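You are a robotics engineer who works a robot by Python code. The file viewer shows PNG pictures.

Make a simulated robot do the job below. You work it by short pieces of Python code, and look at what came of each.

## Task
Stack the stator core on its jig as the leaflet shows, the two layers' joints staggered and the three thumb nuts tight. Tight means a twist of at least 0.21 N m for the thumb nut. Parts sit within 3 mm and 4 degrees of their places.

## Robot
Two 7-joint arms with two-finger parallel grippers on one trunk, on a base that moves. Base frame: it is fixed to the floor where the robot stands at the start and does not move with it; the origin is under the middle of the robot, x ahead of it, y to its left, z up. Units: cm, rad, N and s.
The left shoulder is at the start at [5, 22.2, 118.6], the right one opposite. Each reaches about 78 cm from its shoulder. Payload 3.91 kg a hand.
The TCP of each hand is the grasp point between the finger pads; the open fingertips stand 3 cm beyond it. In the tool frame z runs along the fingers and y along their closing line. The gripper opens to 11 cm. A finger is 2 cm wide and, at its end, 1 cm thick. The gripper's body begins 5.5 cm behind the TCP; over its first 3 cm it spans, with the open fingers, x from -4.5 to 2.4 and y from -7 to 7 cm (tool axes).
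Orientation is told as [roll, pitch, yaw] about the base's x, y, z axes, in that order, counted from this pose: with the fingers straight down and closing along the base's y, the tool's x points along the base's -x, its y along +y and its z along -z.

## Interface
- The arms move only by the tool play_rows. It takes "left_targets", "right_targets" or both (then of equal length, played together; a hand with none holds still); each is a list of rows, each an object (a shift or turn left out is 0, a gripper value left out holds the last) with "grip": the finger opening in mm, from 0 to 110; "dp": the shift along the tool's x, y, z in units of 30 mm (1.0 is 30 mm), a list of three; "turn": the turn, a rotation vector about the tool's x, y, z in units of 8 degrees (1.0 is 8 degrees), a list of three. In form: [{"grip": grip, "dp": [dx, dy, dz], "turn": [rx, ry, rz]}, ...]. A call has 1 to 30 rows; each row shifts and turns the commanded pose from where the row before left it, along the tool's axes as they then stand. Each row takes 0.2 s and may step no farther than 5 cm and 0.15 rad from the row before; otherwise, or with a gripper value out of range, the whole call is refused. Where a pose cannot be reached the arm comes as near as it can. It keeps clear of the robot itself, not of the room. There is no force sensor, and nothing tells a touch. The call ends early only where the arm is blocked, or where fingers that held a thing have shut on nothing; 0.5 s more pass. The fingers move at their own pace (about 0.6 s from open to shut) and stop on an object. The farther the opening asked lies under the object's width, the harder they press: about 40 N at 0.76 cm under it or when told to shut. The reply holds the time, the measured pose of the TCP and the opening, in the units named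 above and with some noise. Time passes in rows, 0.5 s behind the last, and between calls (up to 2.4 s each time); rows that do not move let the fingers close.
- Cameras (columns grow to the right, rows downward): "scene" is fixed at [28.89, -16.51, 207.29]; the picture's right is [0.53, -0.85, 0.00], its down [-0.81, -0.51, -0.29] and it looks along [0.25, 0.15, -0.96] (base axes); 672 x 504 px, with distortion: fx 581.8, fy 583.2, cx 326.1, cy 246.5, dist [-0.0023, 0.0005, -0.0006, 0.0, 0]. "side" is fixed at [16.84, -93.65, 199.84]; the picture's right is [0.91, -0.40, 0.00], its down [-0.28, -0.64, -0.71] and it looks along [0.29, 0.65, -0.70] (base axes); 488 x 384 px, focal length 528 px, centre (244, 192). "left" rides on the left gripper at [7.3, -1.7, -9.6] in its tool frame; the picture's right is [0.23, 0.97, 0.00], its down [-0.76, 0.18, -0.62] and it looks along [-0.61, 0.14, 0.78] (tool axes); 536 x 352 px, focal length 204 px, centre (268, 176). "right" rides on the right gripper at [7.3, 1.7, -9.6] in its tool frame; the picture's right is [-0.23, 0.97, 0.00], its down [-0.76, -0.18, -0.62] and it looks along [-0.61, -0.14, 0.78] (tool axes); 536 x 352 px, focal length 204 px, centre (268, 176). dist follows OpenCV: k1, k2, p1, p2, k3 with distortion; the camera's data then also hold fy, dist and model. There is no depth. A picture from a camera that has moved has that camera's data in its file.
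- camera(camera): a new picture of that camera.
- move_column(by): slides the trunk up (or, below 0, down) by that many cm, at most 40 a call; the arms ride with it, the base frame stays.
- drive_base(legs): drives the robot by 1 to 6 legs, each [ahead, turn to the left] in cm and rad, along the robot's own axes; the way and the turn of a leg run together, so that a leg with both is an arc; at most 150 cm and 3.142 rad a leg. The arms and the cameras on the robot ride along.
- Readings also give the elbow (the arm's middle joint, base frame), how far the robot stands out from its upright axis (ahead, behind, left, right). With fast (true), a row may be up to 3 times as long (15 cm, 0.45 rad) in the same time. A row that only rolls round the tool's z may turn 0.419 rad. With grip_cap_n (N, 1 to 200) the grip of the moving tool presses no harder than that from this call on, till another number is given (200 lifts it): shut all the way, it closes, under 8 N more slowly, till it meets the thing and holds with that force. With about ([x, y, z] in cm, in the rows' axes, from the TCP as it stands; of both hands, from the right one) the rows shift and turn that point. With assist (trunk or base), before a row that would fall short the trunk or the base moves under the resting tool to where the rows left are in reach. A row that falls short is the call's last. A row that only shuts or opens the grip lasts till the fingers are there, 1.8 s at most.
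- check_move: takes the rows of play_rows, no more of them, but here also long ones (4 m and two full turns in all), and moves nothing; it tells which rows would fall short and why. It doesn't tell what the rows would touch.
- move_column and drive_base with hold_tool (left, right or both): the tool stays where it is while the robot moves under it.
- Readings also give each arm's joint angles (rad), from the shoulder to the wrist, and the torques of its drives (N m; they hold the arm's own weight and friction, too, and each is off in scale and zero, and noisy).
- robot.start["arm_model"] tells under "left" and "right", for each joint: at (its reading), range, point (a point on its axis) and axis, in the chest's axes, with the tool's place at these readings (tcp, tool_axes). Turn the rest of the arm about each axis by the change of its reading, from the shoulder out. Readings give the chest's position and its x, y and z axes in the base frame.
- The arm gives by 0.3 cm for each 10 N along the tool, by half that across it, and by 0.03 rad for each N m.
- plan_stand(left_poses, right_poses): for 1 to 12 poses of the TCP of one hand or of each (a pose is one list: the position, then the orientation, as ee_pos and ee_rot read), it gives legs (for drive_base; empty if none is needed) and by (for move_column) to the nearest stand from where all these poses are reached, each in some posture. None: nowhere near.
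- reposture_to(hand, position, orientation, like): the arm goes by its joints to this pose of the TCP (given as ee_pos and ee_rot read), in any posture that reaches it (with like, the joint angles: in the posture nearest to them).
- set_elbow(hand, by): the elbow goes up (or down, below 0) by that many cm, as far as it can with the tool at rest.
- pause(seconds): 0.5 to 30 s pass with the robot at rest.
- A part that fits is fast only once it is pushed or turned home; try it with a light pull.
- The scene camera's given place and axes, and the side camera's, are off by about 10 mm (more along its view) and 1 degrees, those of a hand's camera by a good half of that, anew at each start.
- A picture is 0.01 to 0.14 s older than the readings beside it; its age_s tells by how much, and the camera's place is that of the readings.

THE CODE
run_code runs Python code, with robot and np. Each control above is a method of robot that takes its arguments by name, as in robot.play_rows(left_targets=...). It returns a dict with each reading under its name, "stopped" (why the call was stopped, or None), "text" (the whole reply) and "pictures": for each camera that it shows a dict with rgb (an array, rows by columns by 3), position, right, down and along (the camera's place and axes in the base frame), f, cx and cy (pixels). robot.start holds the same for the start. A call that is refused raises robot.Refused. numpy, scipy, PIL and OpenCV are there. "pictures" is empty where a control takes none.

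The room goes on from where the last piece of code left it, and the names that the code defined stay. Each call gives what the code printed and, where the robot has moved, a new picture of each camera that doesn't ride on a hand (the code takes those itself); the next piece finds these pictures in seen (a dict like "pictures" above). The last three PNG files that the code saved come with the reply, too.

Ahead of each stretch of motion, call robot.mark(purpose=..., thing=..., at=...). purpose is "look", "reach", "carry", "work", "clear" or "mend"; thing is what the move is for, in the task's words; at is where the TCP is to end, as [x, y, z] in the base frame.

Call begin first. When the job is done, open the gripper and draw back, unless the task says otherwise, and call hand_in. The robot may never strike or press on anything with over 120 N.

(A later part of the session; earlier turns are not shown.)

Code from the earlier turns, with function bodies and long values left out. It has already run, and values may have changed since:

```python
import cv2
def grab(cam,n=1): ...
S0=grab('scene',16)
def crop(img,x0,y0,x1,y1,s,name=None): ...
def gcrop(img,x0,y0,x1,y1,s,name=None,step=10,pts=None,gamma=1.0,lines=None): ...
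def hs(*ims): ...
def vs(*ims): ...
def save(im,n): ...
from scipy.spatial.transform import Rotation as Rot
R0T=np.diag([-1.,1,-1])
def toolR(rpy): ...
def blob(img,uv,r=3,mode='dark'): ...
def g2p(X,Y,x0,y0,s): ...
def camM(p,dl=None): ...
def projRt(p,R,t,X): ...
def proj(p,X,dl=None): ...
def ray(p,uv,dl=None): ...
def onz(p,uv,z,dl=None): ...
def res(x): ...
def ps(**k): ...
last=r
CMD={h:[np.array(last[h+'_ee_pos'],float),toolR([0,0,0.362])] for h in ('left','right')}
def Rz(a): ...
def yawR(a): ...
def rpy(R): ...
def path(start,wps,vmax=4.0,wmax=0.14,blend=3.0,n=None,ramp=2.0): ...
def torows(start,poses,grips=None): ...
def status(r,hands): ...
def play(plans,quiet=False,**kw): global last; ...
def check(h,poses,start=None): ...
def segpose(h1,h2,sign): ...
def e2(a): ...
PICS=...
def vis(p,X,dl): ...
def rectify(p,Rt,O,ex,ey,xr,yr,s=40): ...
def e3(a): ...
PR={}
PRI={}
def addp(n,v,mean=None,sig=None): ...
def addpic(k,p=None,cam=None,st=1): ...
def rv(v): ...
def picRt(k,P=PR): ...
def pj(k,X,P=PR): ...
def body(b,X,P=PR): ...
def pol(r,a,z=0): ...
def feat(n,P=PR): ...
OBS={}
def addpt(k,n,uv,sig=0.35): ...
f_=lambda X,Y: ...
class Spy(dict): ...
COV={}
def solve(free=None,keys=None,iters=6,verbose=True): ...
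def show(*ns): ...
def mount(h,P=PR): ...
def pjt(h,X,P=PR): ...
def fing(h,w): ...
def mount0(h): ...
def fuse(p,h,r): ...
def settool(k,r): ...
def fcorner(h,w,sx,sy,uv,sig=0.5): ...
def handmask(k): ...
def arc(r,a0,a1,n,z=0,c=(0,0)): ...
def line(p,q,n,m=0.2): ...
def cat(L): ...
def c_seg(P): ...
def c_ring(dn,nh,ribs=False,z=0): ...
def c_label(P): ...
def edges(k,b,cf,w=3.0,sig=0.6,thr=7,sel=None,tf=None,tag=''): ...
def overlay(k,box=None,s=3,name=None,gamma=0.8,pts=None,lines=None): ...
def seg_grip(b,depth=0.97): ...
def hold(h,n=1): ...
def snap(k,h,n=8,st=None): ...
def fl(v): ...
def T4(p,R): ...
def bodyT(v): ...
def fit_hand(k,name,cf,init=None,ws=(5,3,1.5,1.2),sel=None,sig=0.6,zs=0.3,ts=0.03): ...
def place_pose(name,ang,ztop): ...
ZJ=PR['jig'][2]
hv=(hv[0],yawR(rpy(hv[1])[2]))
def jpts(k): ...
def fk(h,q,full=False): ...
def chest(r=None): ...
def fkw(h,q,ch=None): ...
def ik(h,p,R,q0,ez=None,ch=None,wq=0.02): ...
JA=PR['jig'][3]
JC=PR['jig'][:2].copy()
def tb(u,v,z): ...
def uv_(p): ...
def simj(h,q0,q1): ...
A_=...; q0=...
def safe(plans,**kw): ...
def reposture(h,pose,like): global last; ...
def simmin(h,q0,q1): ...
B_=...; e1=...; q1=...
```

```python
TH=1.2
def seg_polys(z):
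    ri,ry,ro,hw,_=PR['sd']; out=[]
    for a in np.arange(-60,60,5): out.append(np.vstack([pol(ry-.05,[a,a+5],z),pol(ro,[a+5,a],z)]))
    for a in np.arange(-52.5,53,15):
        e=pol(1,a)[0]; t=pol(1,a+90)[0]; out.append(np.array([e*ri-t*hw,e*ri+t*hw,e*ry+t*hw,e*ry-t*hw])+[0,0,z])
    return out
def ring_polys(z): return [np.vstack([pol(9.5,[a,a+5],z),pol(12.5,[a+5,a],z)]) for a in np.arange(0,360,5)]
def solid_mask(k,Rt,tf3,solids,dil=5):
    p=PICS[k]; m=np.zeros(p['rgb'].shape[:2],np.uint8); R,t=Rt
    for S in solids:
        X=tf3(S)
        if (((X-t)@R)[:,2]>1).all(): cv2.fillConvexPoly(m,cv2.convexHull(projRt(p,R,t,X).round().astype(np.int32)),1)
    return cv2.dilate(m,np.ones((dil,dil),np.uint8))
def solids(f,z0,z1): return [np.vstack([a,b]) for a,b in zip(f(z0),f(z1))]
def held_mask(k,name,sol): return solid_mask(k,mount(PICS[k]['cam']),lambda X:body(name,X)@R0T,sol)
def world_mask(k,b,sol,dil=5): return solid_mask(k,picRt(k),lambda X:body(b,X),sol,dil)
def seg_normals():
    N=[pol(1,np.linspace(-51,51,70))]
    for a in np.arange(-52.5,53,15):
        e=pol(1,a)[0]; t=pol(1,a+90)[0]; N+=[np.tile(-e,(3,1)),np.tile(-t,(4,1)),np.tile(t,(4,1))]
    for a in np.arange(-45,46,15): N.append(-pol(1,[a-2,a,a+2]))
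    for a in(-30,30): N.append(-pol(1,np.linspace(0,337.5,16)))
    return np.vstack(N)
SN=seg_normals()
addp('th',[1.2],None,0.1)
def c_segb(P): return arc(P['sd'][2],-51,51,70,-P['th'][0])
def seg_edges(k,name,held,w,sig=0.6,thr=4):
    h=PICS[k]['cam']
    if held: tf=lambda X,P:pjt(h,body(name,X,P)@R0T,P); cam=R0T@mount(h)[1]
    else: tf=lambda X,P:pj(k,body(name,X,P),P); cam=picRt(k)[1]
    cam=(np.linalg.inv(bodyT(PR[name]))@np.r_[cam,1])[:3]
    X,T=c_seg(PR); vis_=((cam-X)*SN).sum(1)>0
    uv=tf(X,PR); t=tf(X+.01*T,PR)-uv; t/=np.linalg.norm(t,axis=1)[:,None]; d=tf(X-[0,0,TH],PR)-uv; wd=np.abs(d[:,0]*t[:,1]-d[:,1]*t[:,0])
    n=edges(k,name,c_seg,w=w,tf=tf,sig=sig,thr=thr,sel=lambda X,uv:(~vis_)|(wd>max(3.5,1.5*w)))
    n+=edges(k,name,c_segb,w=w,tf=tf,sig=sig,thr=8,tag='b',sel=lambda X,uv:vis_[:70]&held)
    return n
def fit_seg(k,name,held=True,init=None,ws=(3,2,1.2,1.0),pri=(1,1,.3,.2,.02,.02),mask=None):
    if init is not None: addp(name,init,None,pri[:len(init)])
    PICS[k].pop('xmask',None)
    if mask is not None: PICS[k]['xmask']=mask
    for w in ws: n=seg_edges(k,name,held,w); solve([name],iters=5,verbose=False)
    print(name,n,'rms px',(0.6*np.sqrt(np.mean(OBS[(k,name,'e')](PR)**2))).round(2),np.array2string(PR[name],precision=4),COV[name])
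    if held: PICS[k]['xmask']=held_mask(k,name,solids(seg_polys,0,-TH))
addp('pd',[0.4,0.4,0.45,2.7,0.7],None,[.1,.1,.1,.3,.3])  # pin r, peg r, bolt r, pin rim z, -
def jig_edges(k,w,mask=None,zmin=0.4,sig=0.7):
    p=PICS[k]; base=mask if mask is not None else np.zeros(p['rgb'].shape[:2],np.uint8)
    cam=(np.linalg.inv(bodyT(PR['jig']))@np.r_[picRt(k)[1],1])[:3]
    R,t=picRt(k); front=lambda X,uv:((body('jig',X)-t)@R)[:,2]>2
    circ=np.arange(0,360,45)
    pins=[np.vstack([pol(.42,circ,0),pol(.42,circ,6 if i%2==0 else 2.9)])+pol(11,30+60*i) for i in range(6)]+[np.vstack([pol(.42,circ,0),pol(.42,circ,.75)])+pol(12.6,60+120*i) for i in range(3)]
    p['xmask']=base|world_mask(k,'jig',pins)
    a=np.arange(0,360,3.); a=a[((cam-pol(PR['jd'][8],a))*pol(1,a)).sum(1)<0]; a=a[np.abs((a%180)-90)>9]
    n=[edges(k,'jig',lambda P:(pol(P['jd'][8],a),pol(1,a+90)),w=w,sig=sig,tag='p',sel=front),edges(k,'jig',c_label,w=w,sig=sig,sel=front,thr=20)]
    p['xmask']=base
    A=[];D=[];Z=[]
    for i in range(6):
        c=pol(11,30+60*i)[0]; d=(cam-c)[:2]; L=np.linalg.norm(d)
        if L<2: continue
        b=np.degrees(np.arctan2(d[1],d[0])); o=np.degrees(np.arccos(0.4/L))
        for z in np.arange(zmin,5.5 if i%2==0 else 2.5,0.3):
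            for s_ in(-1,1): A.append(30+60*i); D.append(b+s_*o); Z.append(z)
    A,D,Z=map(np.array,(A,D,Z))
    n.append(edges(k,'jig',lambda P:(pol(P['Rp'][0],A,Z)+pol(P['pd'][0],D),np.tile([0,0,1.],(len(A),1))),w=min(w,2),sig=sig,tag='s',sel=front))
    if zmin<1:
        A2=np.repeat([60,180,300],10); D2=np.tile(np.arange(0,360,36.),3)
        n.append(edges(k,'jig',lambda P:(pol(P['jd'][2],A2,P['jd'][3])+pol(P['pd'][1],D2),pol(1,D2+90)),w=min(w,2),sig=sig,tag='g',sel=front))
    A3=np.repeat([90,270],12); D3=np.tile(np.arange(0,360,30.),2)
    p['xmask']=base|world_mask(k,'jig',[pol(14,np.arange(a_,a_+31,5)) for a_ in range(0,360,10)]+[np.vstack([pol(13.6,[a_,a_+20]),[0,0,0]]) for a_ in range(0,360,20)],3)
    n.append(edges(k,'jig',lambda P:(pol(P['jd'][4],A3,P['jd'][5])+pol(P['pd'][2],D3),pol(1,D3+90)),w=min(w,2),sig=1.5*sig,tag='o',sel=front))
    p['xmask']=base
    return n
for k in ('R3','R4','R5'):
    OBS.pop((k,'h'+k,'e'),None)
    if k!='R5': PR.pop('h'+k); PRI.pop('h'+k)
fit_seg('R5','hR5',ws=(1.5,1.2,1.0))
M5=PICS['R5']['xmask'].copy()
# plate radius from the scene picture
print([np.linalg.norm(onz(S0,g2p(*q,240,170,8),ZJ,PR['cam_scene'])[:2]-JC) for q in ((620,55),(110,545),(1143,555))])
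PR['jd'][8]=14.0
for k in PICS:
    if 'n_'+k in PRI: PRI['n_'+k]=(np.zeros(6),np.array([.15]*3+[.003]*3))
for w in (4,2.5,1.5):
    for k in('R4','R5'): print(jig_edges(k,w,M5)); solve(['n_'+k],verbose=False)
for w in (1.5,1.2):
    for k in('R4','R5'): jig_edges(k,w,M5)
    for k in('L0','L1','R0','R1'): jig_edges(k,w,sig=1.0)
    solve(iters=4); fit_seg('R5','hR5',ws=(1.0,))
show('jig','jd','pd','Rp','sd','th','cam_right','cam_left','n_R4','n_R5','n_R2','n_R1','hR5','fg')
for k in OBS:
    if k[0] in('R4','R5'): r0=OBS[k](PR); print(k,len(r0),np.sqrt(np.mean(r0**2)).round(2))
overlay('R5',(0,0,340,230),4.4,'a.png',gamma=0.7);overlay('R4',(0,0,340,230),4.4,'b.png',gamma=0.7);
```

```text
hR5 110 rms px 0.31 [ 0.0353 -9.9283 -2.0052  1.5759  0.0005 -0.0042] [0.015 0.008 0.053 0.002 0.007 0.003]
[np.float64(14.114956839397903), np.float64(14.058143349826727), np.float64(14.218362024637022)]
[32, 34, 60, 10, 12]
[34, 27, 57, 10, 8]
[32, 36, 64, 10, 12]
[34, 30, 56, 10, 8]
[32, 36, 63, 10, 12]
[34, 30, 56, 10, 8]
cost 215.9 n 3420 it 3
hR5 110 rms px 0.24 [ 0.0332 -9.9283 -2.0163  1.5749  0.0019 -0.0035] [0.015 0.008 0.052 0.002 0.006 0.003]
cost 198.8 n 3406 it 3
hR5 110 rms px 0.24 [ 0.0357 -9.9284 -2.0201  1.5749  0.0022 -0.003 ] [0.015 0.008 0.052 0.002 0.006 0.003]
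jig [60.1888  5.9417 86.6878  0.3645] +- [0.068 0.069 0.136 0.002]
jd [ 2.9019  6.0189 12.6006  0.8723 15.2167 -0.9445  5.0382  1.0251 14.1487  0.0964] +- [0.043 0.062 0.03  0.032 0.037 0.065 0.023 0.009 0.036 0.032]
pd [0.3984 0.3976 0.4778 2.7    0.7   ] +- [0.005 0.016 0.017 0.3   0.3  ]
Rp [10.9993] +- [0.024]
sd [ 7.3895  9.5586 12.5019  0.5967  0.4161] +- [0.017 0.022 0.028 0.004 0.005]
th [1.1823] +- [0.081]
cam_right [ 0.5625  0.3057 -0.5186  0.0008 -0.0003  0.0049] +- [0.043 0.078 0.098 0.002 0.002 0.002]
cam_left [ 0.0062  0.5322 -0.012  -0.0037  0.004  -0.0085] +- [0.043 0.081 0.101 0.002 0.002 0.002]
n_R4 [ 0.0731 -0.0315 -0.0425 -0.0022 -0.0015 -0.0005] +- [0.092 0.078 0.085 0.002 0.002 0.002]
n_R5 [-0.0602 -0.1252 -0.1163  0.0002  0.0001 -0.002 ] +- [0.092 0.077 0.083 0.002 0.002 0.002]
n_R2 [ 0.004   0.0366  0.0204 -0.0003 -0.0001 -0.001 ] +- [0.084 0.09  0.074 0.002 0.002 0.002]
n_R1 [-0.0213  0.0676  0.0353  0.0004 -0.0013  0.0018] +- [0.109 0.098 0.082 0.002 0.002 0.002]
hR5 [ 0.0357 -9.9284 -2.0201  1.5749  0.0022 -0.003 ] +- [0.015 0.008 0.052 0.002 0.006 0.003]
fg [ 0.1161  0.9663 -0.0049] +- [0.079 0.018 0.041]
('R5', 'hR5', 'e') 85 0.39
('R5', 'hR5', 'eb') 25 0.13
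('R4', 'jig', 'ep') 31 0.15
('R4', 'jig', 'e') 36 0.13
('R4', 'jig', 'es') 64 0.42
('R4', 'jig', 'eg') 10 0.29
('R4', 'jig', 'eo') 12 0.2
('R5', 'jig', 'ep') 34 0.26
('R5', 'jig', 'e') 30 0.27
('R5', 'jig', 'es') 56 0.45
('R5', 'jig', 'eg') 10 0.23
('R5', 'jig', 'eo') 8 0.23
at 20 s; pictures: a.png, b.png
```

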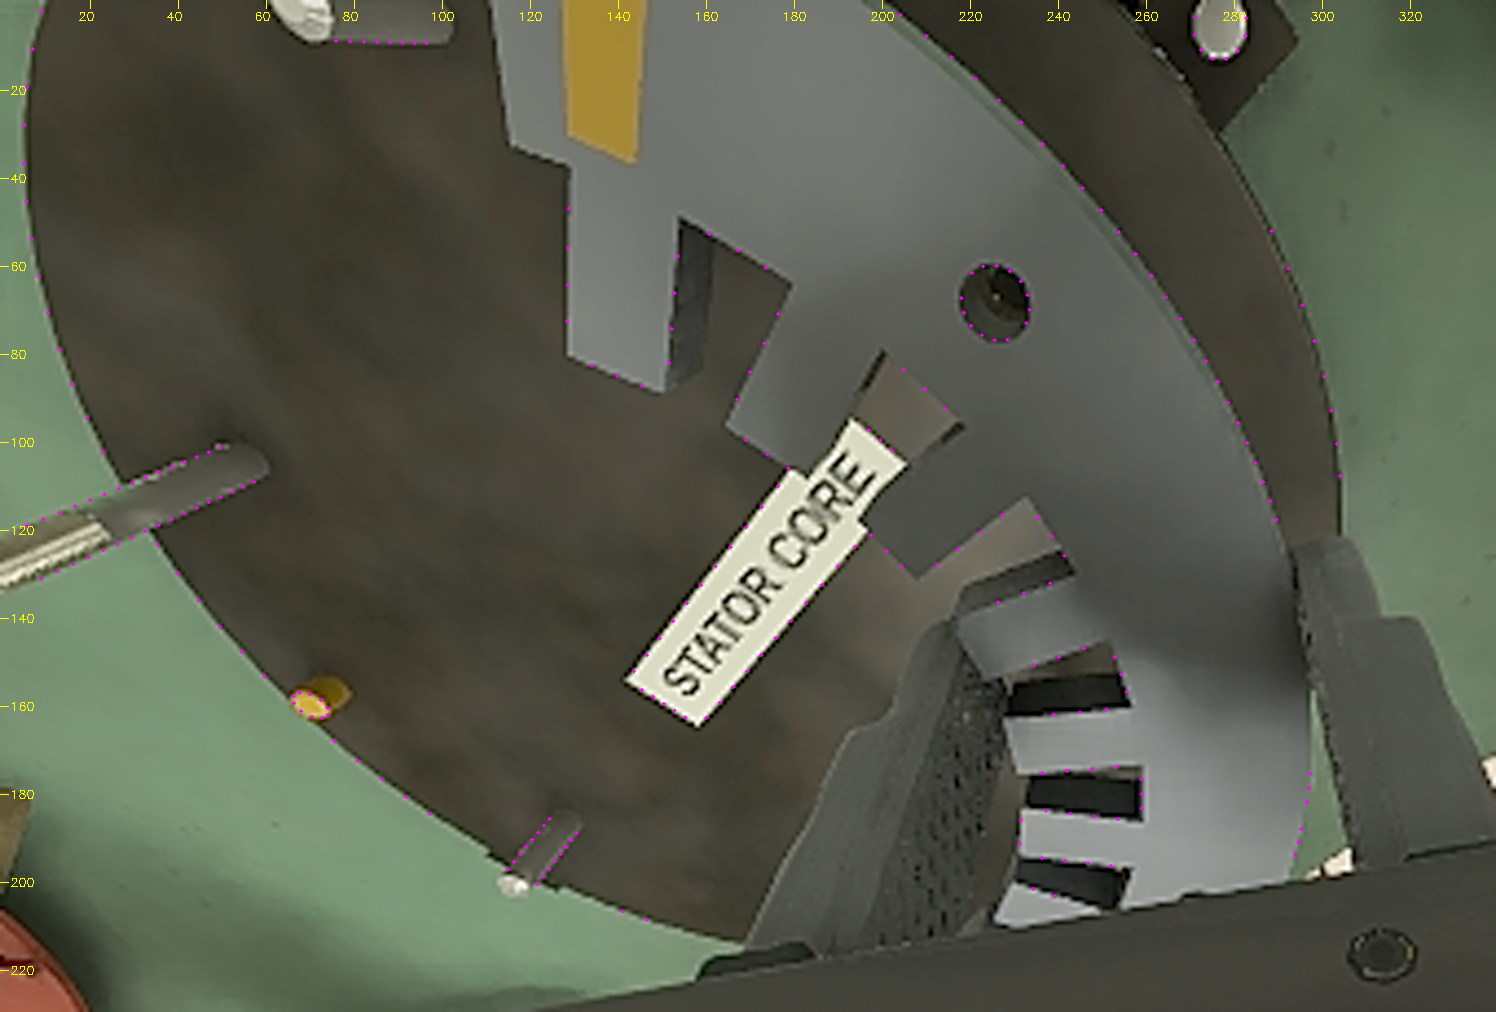

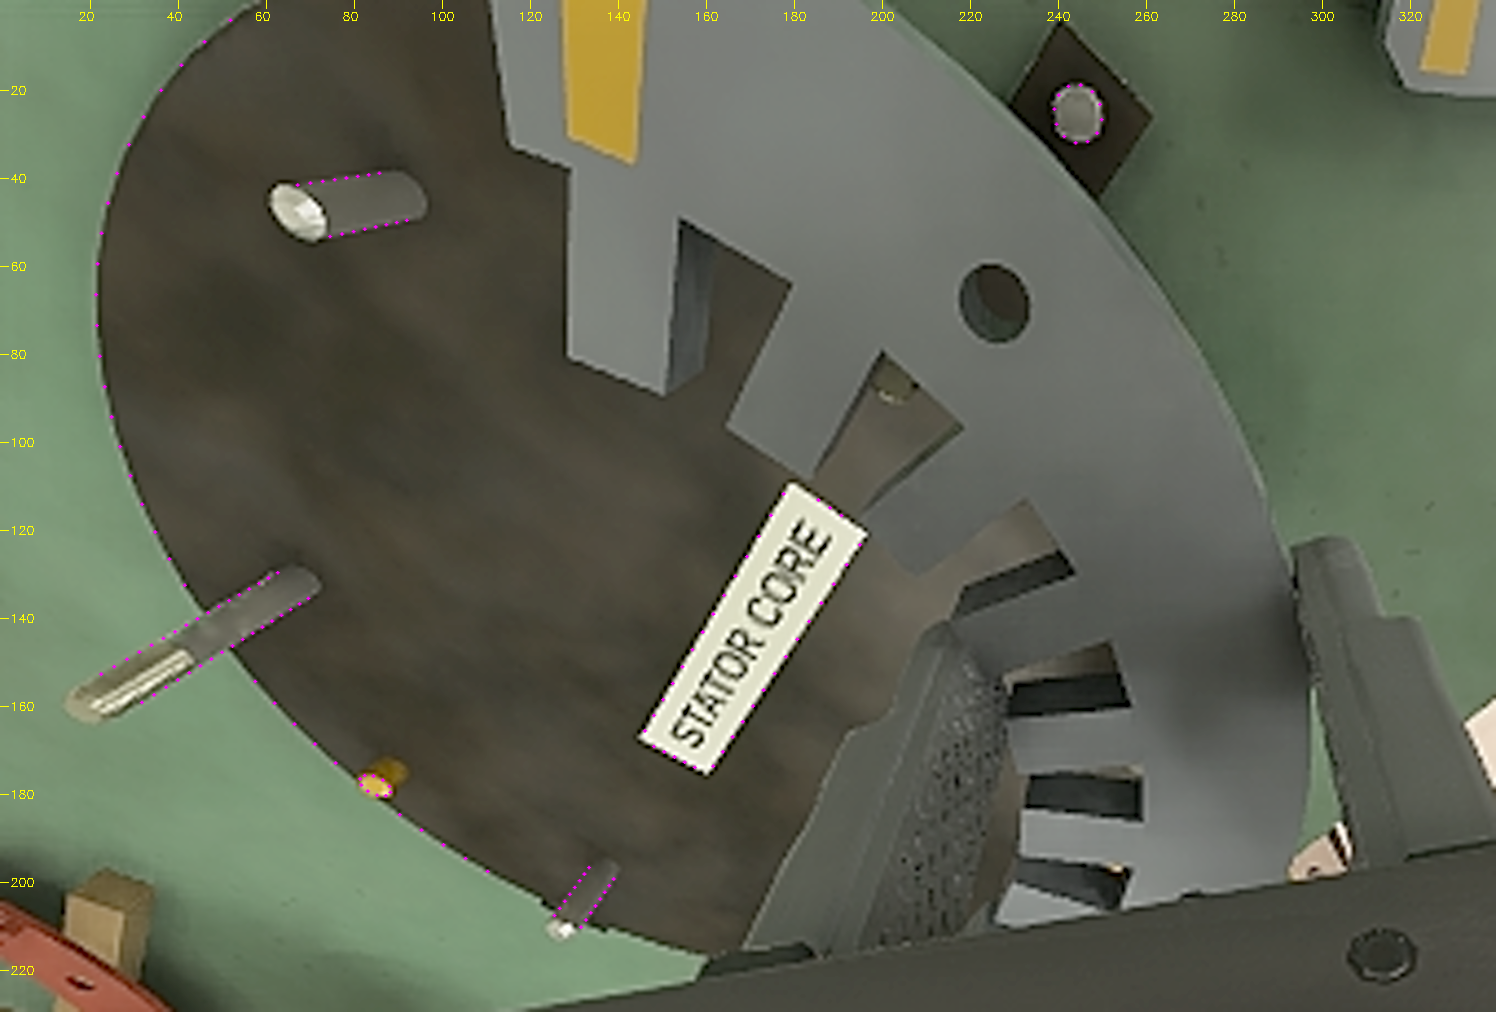

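```python
def truetool(k):
    R,t=picRt(k); Rm,tm=mount(PICS[k]['cam']); Rt_=R@Rm.T; return t-Rt_@tm,Rt_
def partT(k,name):
    p,R=truetool(k); return T4(p,R@R0T)@bodyT(PR[name])
def report(k,name,ang,holes=(-30,30),th_=1.2):
    T=np.linalg.inv(bodyT(PR['jig']))@partT(k,name)
    for a in holes:
        q=(T@np.r_[pol(PR['Rp'][0],a,-th_)[0],1])[:3]; print('  hole',a,'off',(q-pol(PR['Rp'][0],a+ang)[0]).round(3))
    print('  rot err',Rot.from_matrix(T[:3,:3]@Rz(-np.radians(ang))).as_rotvec().round(4),'true-cmd',(truetool(k)[0]-PICS[k]['cmd'][0]).round(3))
def corr(k,name,ang,ztop,tilt=False):
    """command that brings the held part to its place, from picture k"""
    p,R=truetool(k); pc,Rc=PICS[k]['cmd']; pd,Rd=place_pose(name,ang,ztop)
    d=Rot.from_matrix(Rd@R.T).as_rotvec()
    if not tilt:
        Rn=Rz(d[2])@R; ref=np.array([0,0,3.0]); pd=pd+Rd@ref-Rn@ref; d[:2]=0
    return pc+(pd-p),rv(d)@Rc
JA=PR['jig'][3]; JC=PR['jig'][:2].copy(); ZJ=PR['jig'][2]
report('R5','hR5',-120); print(fkw('right',last['right_joint angles'])[0],PICS['R5']['toolc'][0])
c1=corr('R5','hR5',-120,ZJ+6.3+1.2); print(c1[0]-CMD['right'][0])
safe({'right':(path(CMD['right'],[c1],n=2),None)})
def locate(k,mask,zmin=0.4,ws=(4,2.5,1.5,1.2)):
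    PRI['n_'+k]=(np.zeros(6),np.array([.15]*3+[.003]*3))
    for w in ws: n=jig_edges(k,w,mask,zmin); solve(['n_'+k],verbose=False)
    print(k,n,PR['n_'+k],COV['n_'+k])
snap('R6','right'); locate('R6',M5); report('R6','hR5',-120); print(fkw('right',last['right_joint angles'])[0],PICS['R6']['toolc'][0])
overlay('R6',(0,0,340,230),4,'a.png',gamma=0.6);
```

```text
hole -30 off [ 0.069 -0.051  6.795]
  hole 30 off [ 0.052 -0.081  6.781]
  rot err [-0.001  0.002 -0.003] true-cmd [ 0.117  0.039 -0.019]
[58.591 -3.816 96.733] [58.45  -3.868 96.768]
[-0.079  0.039 -0.489]
right t 21.1 pos [58.57, -3.96, 96.21] rot [0.0, 0.002, 2.976] err [ 0.08 -0.06  0.  ] [-0.    -0.002 -0.002] w 5.16 
   q [1.26, 0.571, -1.381, 2.18, 1.365, -1.733, -1.045] tau [12.02, 0.51, 8.33, 1.96, -0.1, 0.14, 0.04] chest z 118.6
R6 [25, 29, 53, 10, 7] [-0.012  0.052 -0.035  0.001 -0.    -0.   ] [0.048 0.046 0.055 0.002 0.002 0.001]
  hole -30 off [-0.075  0.001  6.296]
  hole 30 off [-0.088 -0.021  6.277]
  rot err [-0.001  0.003 -0.002] true-cmd [ 0.046  0.002 -0.032]
[58.414 -3.885 96.21 ] [58.485 -3.949 96.201]
at 21 s; pictures: scene, side, a.png
```

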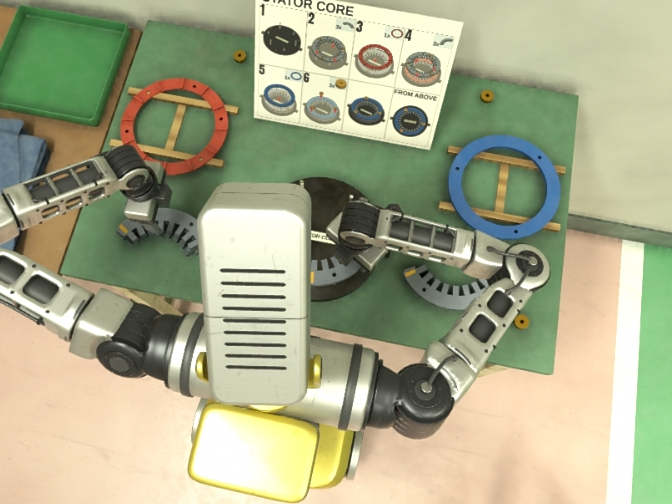

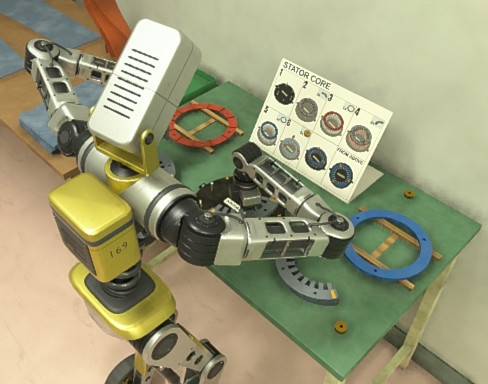

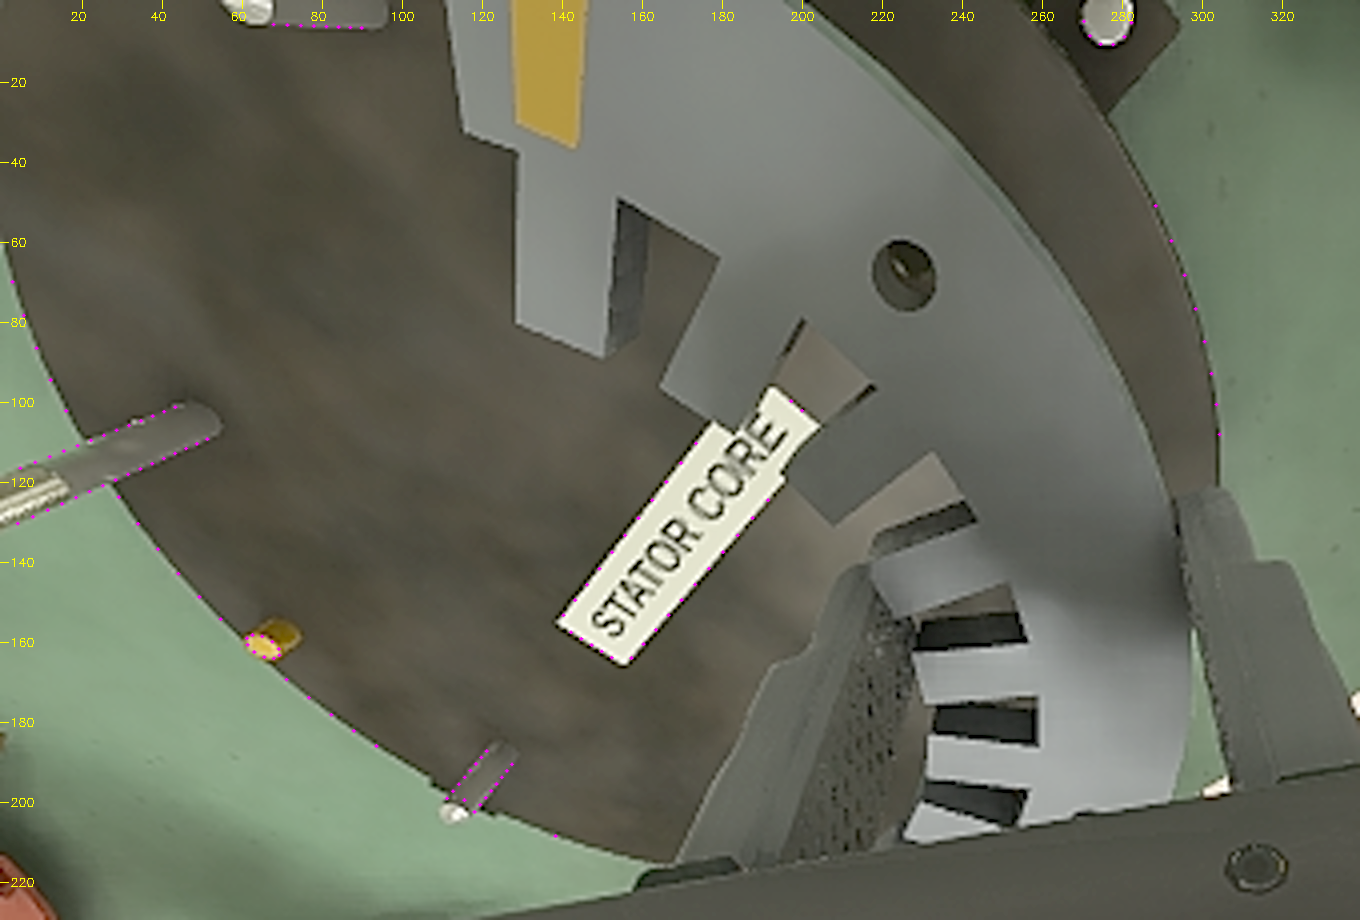

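```python
c1=corr('R6','hR5',-120,ZJ+5.0+1.2); c1=(c1[0]*[.7,.7,1]+CMD['right'][0]*[.3,.3,0],c1[1]); print(c1[0]-CMD['right'][0])
safe({'right':([(c1[0]+[0,0,dz],c1[1]) for dz in (1.0,0.5,0)],None)})
snap('R7','right'); fit_seg('R7','hR7',init=PR['hR5']); locate('R7',M5); report('R7','hR7',-120)
overlay('R7',(0,0,340,230),4,'a.png',gamma=0.6);
```

```text
[ 0.051  0.027 -1.287]
right t 22.2 pos [58.64, -3.91, 94.87] rot [0.0, 0.002, 2.976] err [ 0.1  -0.04 -0.05] [-0.    -0.002 -0.004] w 5.16 
   q [1.237, 0.574, -1.403, 2.171, 1.328, -1.712, -1.056] tau [11.93, 0.48, 7.96, 1.85, -0.18, 0.07, 0.05] chest z 118.6
hR7 107 rms px 0.23 [ 0.0395 -9.9271 -2.0262  1.5756  0.0033 -0.0033] [0.015 0.008 0.052 0.002 0.006 0.003]
R7 [20, 31, 45, 10, 6] [-0.003 -0.02  -0.03   0.     0.    -0.001] [0.049 0.042 0.056 0.002 0.002 0.001]
  hole -30 off [-0.048 -0.043  4.989]
  hole 30 off [-0.058 -0.06   4.967]
  rot err [-0.001  0.003 -0.002] true-cmd [ 0.035 -0.052 -0.057]
at 22 s; pictures: scene, side, a.png
```

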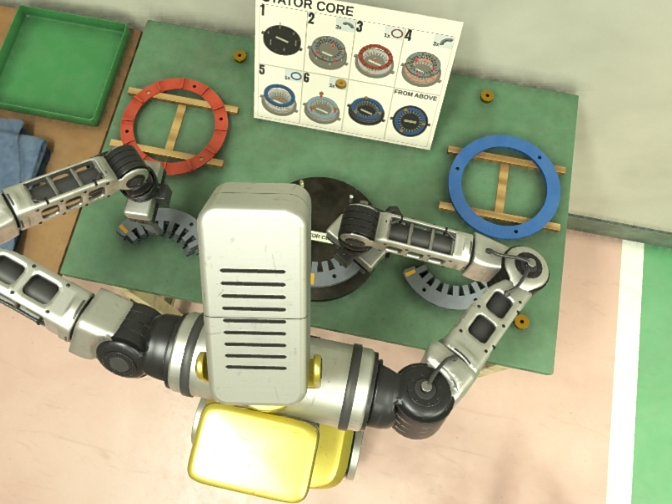

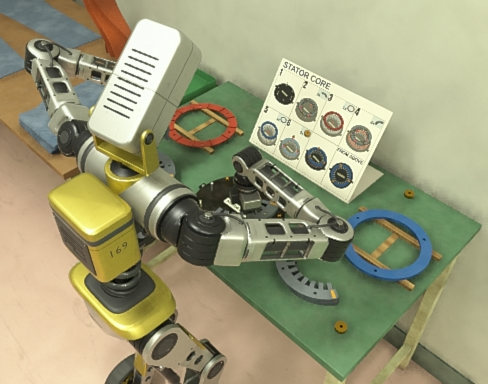

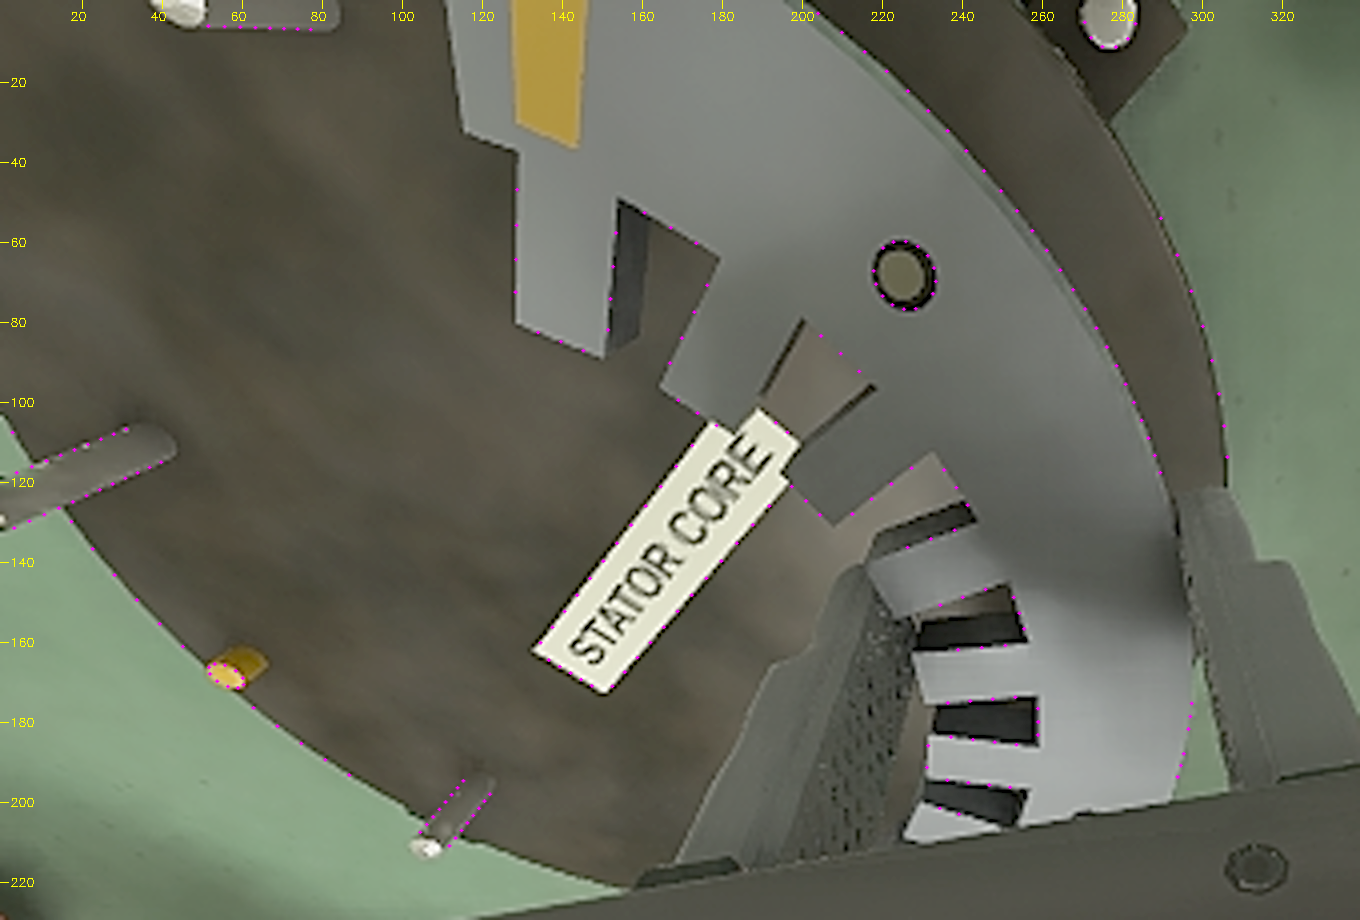

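```python
c1=corr('R7','hR5',-120,ZJ+1.9+1.2); c1=(c1[0]*[.6,.6,1]+CMD['right'][0]*[.4,.4,0],CMD['right'][1])
safe({'right':(path(CMD['right'],[c1],vmax=1.0,ramp=1.2),None)})
snap('R8','right'); fit_seg('R8','hR8',init=PR['hR5']); locate('R8',M5); report('R8','hR8',-120)
dz=truetool('R8')[0][2]-CMD['right'][0][2]
if dz<0.15 and np.abs(PR['hR8']-PR['hR5'])[2]<0.12:
    c2=(CMD['right'][0]-[0,0,1.9+dz+0.12],CMD['right'][1])
    safe({'right':(path(CMD['right'],[c2],vmax=1.0,ramp=1.2),None)})
    snap('R9','right'); fit_seg('R9','hR9',init=PR['hR5']); locate('R9',M5); report('R9','hR9',-120)
    overlay('R9',(0,0,400,230),3.5,'a.png',gamma=0.6)
```

```text
right t 23.4 pos [58.42, -3.85, 93.27] rot [-0.01, 0.007, 2.983] err [-0.14 -0.02  1.43] [ 0.009 -0.009  0.003] w 5.16 
   q [1.203, 0.579, -1.431, 2.162, 1.269, -1.677, -1.075] tau [3.08, 1.64, -0.55, -1.22, -0.3, 0.52, 0.19] chest z 118.62
hR8 121 rms px 0.28 [-0.0103 -9.9307 -2.059   1.5667  0.0052  0.0753] [0.016 0.007 0.042 0.002 0.005 0.003]
R8 [18, 32, 35, 10, 6] [ 0.131 -0.015 -0.024 -0.001 -0.001 -0.001] [0.046 0.039 0.056 0.002 0.002 0.001]
  hole -30 off [ 0.086 -0.02   2.896]
  hole 30 off [ 0.024 -0.051  3.814]
  rot err [-0.037 -0.075 -0.005] true-cmd [ 0.028 -0.056  1.403]
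at 23 s; pictures: scene, side
```

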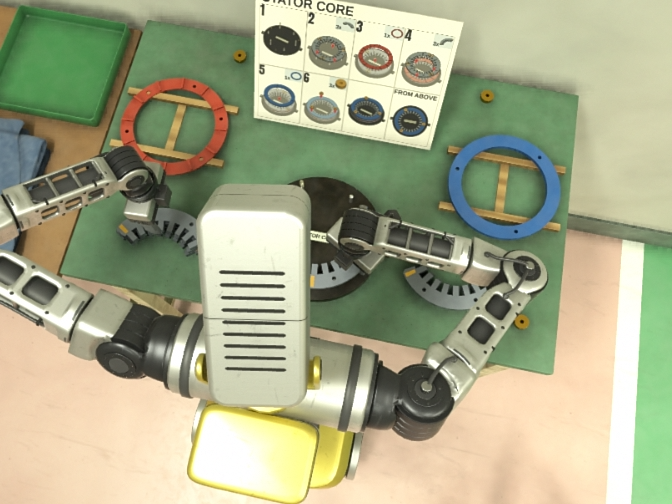

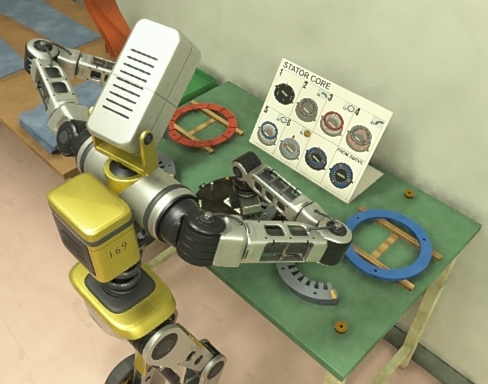

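```python
print(last['text'])
zs=np.arange(0,6.6,0.5)
a=gcrop(PICS['R4']['rgb'],5,120,85,170,9,gamma=.7,pts=pj('R4',body('jig',pol(11,30+0*zs,zs))))
b=gcrop(PICS['R1']['rgb'],455,20,525,60,10,gamma=.7,pts=pj('R1',body('jig',pol(11,-90+0*zs,zs))))
c=gcrop(PICS['R4']['rgb'],50,30,110,65,12,gamma=.9,pts=pj('R4',body('jig',pol(11,-30+0*zs[:7],zs[:7]))))
d=gcrop(PICS['R0']['rgb'],445,170,515,210,10,gamma=.7,pts=pj('R0',body('jig',pol(11,-90+0*zs,zs))))
save(vs(hs(a,b),hs(c,d)),'b.png')
save(hs(*[gcrop(PICS[k]['rgb'],200,45,250,95,7,gamma=.5) for k in('R5','R6','R7','R8')]),'c.png')
overlay('R8',(0,0,340,230),4,'a.png',gamma=0.6);
```

```text
t: 23.4
left_ee_pos: [45.06, 35.14, 97.05]
left_ee_rot: [-0.001, -0.002, -1.144]
left_grip_width: 7.38
left_joint angles: [-0.613, 1.897, 0.38, 2.18, 1.653, -1.215, -0.754]
left_joint torques: [6.14, 6.75, 5.15, -0.68, 0.03, -0.02, 0.03]
left_elbow: [19.11, 43.87, 126.18]
right_ee_pos: [58.42, -3.85, 93.27]
right_ee_rot: [-0.01, 0.007, 2.983]
right_grip_width: 5.16
right_joint angles: [1.203, 0.579, -1.431, 2.162, 1.269, -1.677, -1.075]
right_joint torques: [3.08, 1.64, -0.55, -1.22, -0.3, 0.52, 0.19]
right_elbow: [65.78, -31.46, 109.65]
right joints allow a turn about the tool's z of: [4.189, -1.92]
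trunk travel left (down, up): [-42.8, 5.5]
robot x, y, heading: [25.74, -7.58, 0.362]
stands out: [40.0, 29.3, 57.4, 42.9]
chest position: [25.63, -7.66, 118.62]
chest axes: [[0.9348, 0.3553, 0.0016], [-0.3553, 0.9348, -0.0003], [-0.0016, -0.0003, 1.0]]
at 23 s; pictures: b.png, c.png, a.png
```

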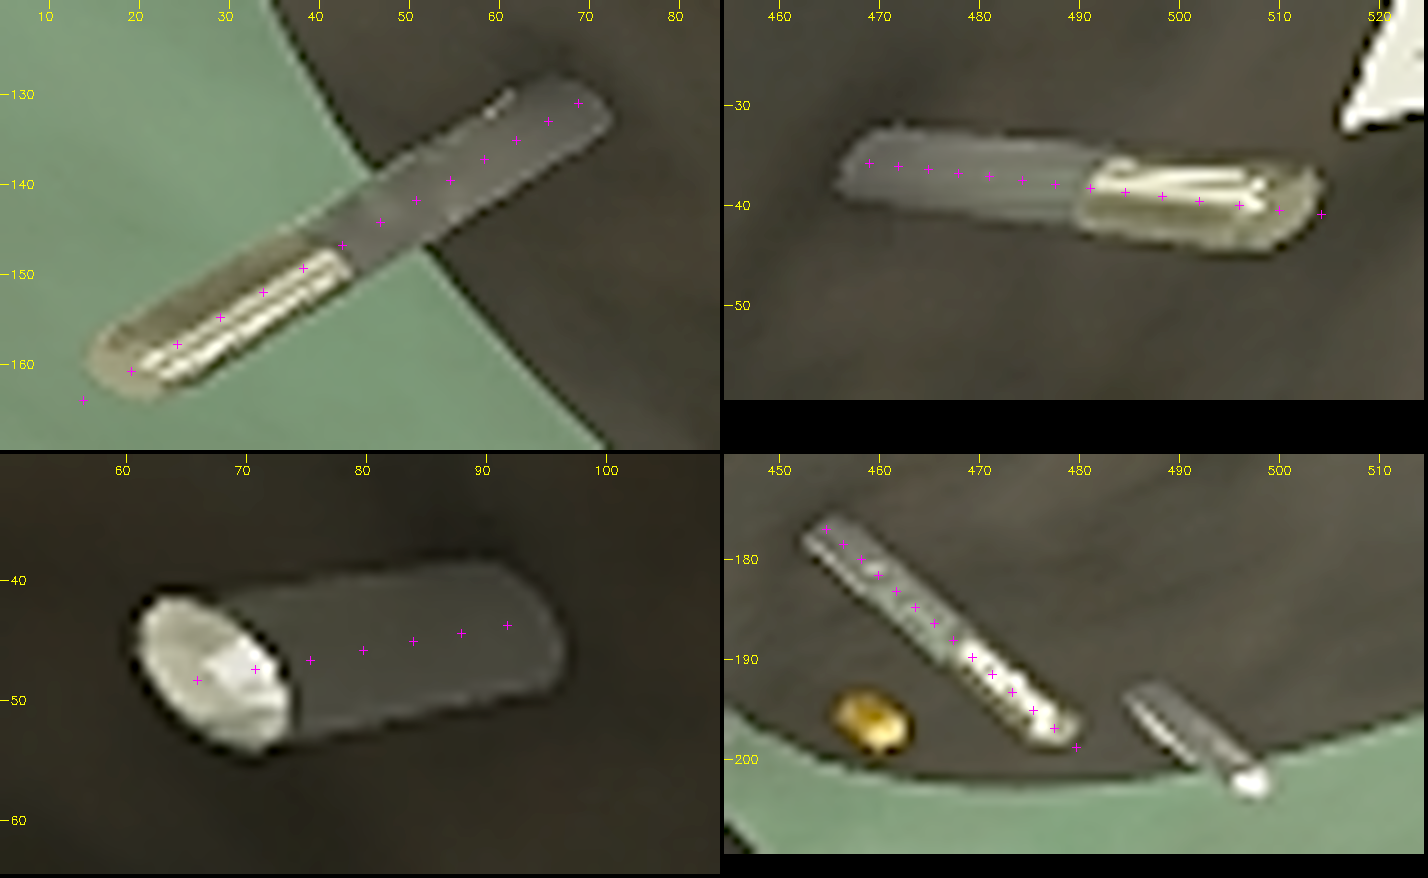

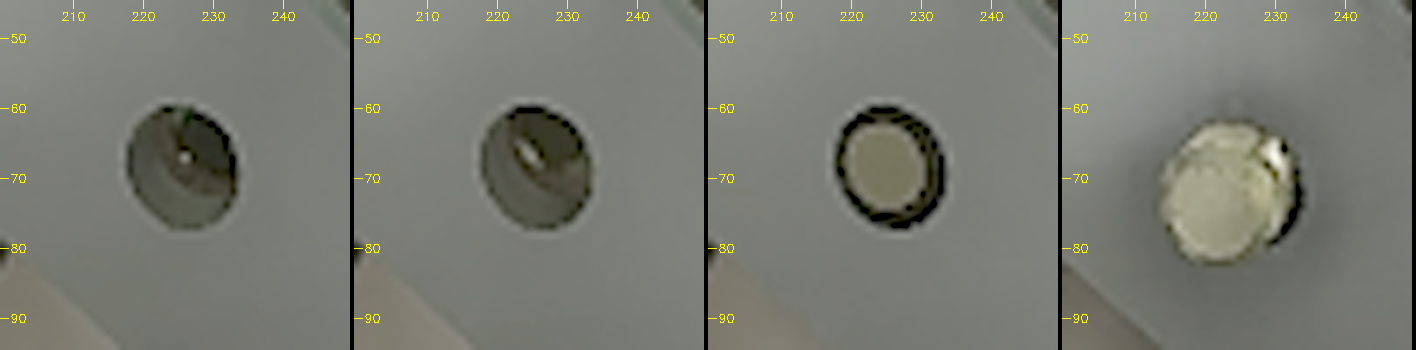

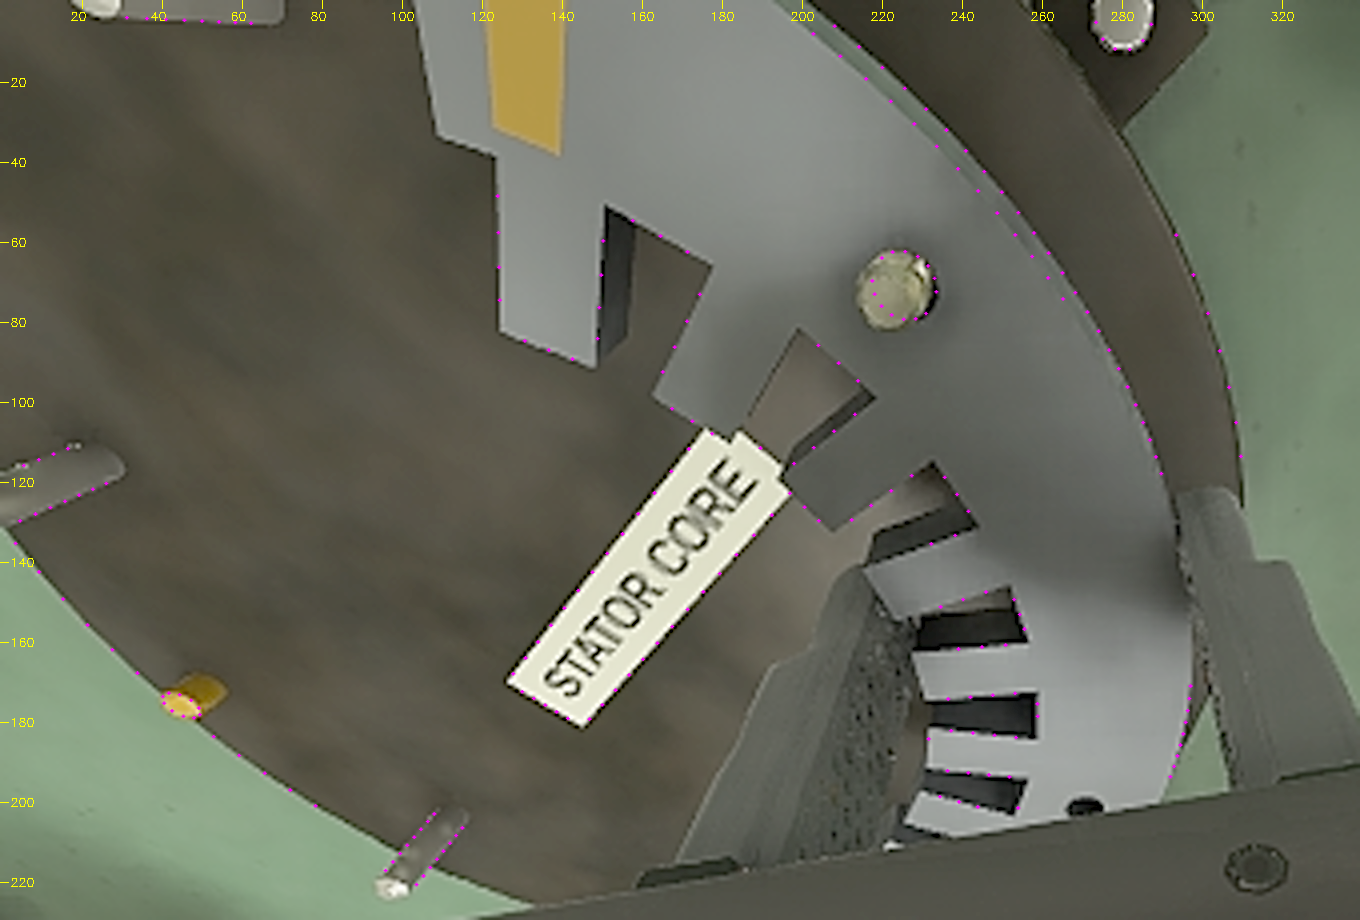

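```python
circ=np.arange(0,360,30)
def stud_solids(z0): return [np.vstack([pol(.42,circ,z0),pol(.42,circ,6.05)])+pol(11,30+120*i) for i in range(3)]
fit_seg('R8','hR8',init=PR['hR8'],mask=world_mask('R8','jig',stud_solids(5.0),3),pri=(1,1,.3,.2,.01,.1)); report('R8','hR8',-120)
pd,Rd=place_pose('hR8',-120,ZJ+4.15+1.2)
tg=(pd-np.array([0.04,-0.03,-0.04]),Rd); print(tg[0]-CMD['right'][0],rpy(Rd))
robot.mark(purpose="mend",thing="stator segment",at=fl(tg[0]))
mid=(CMD['right'][0]+[0,0,1.3],CMD['right'][1])
safe({'right':(path(CMD['right'],[mid],n=2)+path(mid,[tg],n=3,ramp=1),None)})
snap('R9','right'); locate('R9',M5); fit_seg('R9','hR9',init=PR['hR8'],mask=world_mask('R9','jig',stud_solids(5.2),3),pri=(1,1,.3,.2,.01,.1)); M9=PICS['R9']['xmask'].copy(); locate('R9',M9); report('R9','hR9',-120)
overlay('R9',(0,0,340,230),4,'a.png',gamma=0.6);
```

```text
hR8 113 rms px 0.18 [-0.0207 -9.9316 -2.0605  1.5648  0.0053  0.0789] [0.016 0.008 0.039 0.002 0.005 0.003]
  hole -30 off [ 0.09  -0.009  2.874]
  hole 30 off [ 0.014 -0.056  3.832]
  rot err [-0.039 -0.078 -0.007] true-cmd [ 0.028 -0.056  1.403]
[ 0.209 -0.043  2.237] [-0.005 -0.079  2.989]
right t 24.7 pos [58.82, -3.93, 94.21] rot [-0.003, -0.08, 2.991] err [ 0.05 -0.05  0.13] [-0.002  0.001  0.002] w 5.13 
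   q [1.204, 0.6, -1.386, 2.131, 1.37, -1.669, -1.136] tau [12.92, 0.19, 8.53, 1.69, 0.02, -0.2, 0.02] chest z 118.51
R9 [17, 33, 23, 10, 2] [ 0.02  -0.037 -0.131  0.    -0.002 -0.001] [0.051 0.041 0.056 0.002 0.003 0.001]
hR9 116 rms px 0.18 [-0.0206 -9.9341 -2.0485  1.5647  0.0045  0.079 ] [0.016 0.007 0.038 0.002 0.005 0.003]
R9 [17, 30, 23, 10, 2] [ 0.019 -0.029 -0.123 -0.    -0.002 -0.001] [0.052 0.043 0.058 0.002 0.003 0.001]
  hole -30 off [-0.007 -0.071  4.144]
  hole 30 off [ 0.003 -0.052  4.161]
  rot err [-0.002 -0.001  0.002] true-cmd [ 0.057 -0.085 -0.042]
at 25 s; pictures: scene, side, a.png
```

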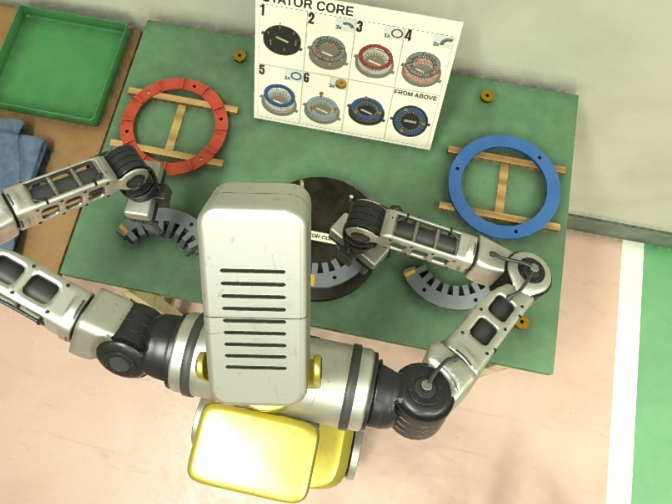

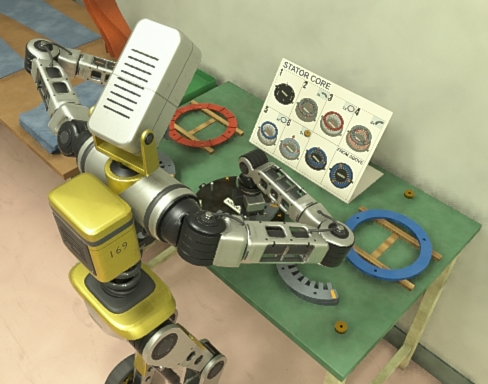

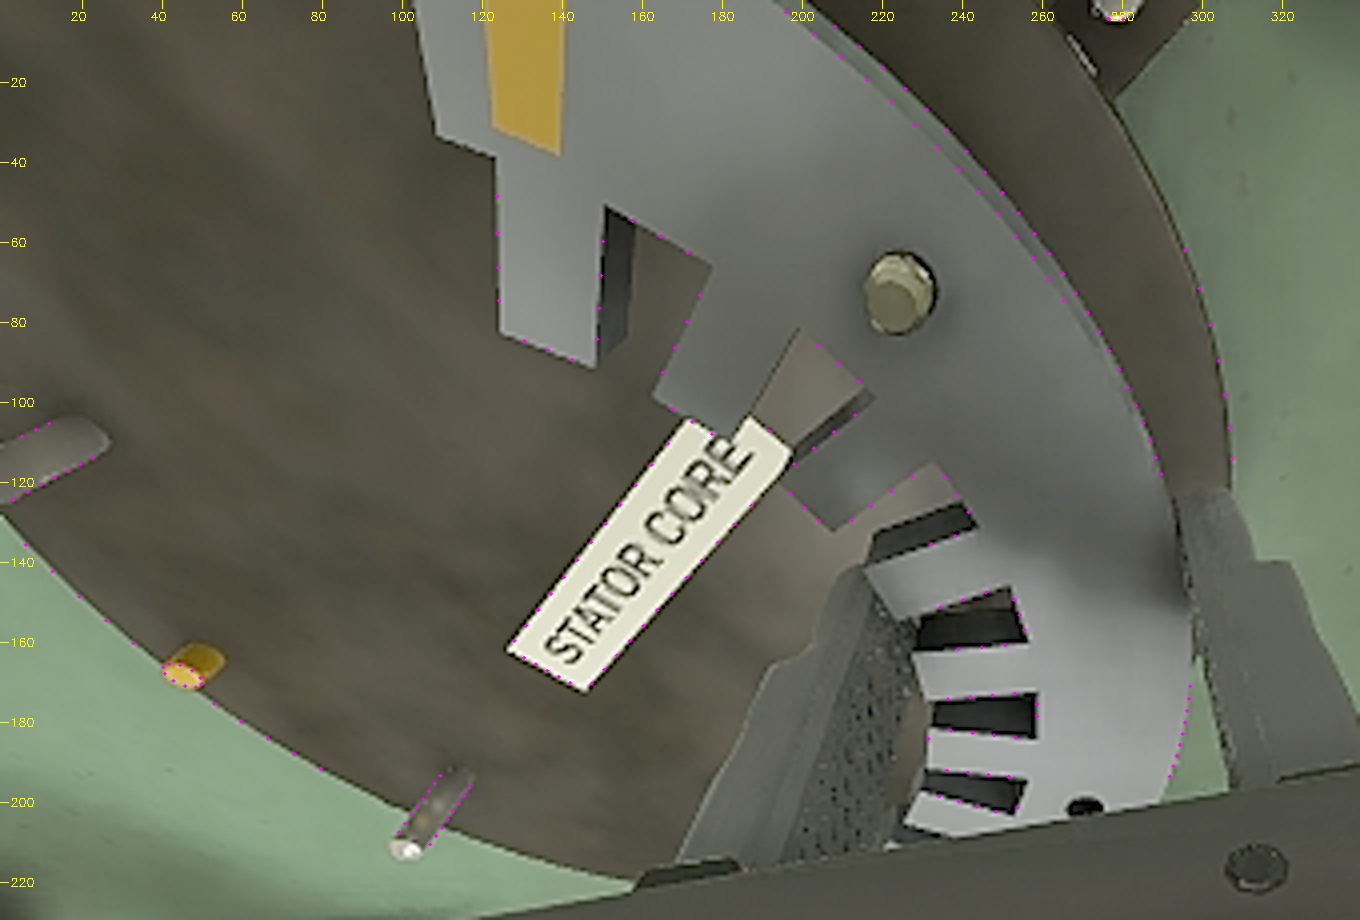

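```python
addp('tipd',[0.29,6.05],None,[.05,.1])
def tip_edges(k,ang,w=2,sig=0.4):
    m=PICS[k].pop('xmask',None); D=np.arange(0,360,20.)
    n=edges(k,'jig',lambda P:(pol(P['Rp'][0],ang+0*D,P['tipd'][1])+pol(P['tipd'][0],D),pol(1,D+90)),w=w,sig=sig,tag='t')
    if m is not None: PICS[k]['xmask']=m
    return n
def zoomhole(k,name,ang,hole,s=12,hw=18,th_=1.2):
    D=np.arange(0,361,15.); h=PICS[k]['cam']
    H=pjt(h,body(name,pol(11,hole+0*D)+pol(.42,D))@R0T); c=H.mean(0).round().astype(int)
    box=(max(0,c[0]-hw),max(0,c[1]-hw),c[0]+hw,c[1]+hw)
    a=gcrop(PICS[k]['rgb'],*box,s,gamma=.6); b=gcrop(PICS[k]['rgb'],*box,s,gamma=.6,lines=[H,pj(k,body('jig',pol(11,ang+0*D,PR['tipd'][1])+pol(PR['tipd'][0],D)))])
    return vs(a,b)
for w in (2,1.2):
    print([tip_edges(k,-90,w) for k in('R7','R9')])
    solve(iters=3)
show('jig','jd','tipd','pd','Rp','sd','th','cam_right')
for k,n in(('R6','hR5'),('R7','hR7'),('R8','hR8'),('R9','hR9')): print(k); report(k,n,-120)
save(hs(*[zoomhole(k,n,-90,30) for k,n in(('R7','hR7'),('R8','hR8'),('R9','hR9'))]),'a.png')
```

```text
[18, 17]
cost 266.9 n 4196 it 2
[18, 17]
cost 263.8 n 4196 it 2
jig [60.1735  5.9412 86.6823  0.3648] +- [0.058 0.057 0.111 0.002]
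jd [ 2.9291  6.0467 12.5957  0.8991 15.2137 -0.9086  5.0282  1.0178 14.1665  0.1261] +- [0.038 0.058 0.028 0.021 0.034 0.057 0.018 0.006 0.031 0.025]
tipd [0.2995 6.0769] +- [0.004 0.068]
pd [0.3999 0.3959 0.477  2.7    0.7   ] +- [0.003 0.01  0.013 0.3   0.3  ]
Rp [10.9963] +- [0.023]
sd [ 7.3904  9.5609 12.4975  0.5922  0.4205] +- [0.016 0.02  0.026 0.003 0.004]
th [1.2105] +- [0.043]
cam_right [ 0.5606  0.3101 -0.5187  0.0014 -0.0003  0.0052] +- [0.037 0.068 0.083 0.001 0.002 0.002]
R6
  hole -30 off [-0.079  0.     6.327]
  hole 30 off [-0.092 -0.022  6.317]
  rot err [-0.002  0.002 -0.002] true-cmd [ 0.023  0.001 -0.004]
R7
  hole -30 off [-0.037 -0.053  5.028]
  hole 30 off [-0.043 -0.063  5.001]
  rot err [-0.002  0.004 -0.001] true-cmd [ 0.034 -0.052 -0.027]
R8
  hole -30 off [ 0.087 -0.013  2.906]
  hole 30 off [ 0.012 -0.058  3.868]
  rot err [-0.039 -0.079 -0.007] true-cmd [ 0.006 -0.058  1.43 ]
R9
  hole -30 off [-0.026 -0.077  4.158]
  hole 30 off [-0.019 -0.066  4.188]
  rot err [-0.001 -0.003  0.001] true-cmd [ 0.018 -0.102 -0.027]
at 25 s; pictures: a.png
```

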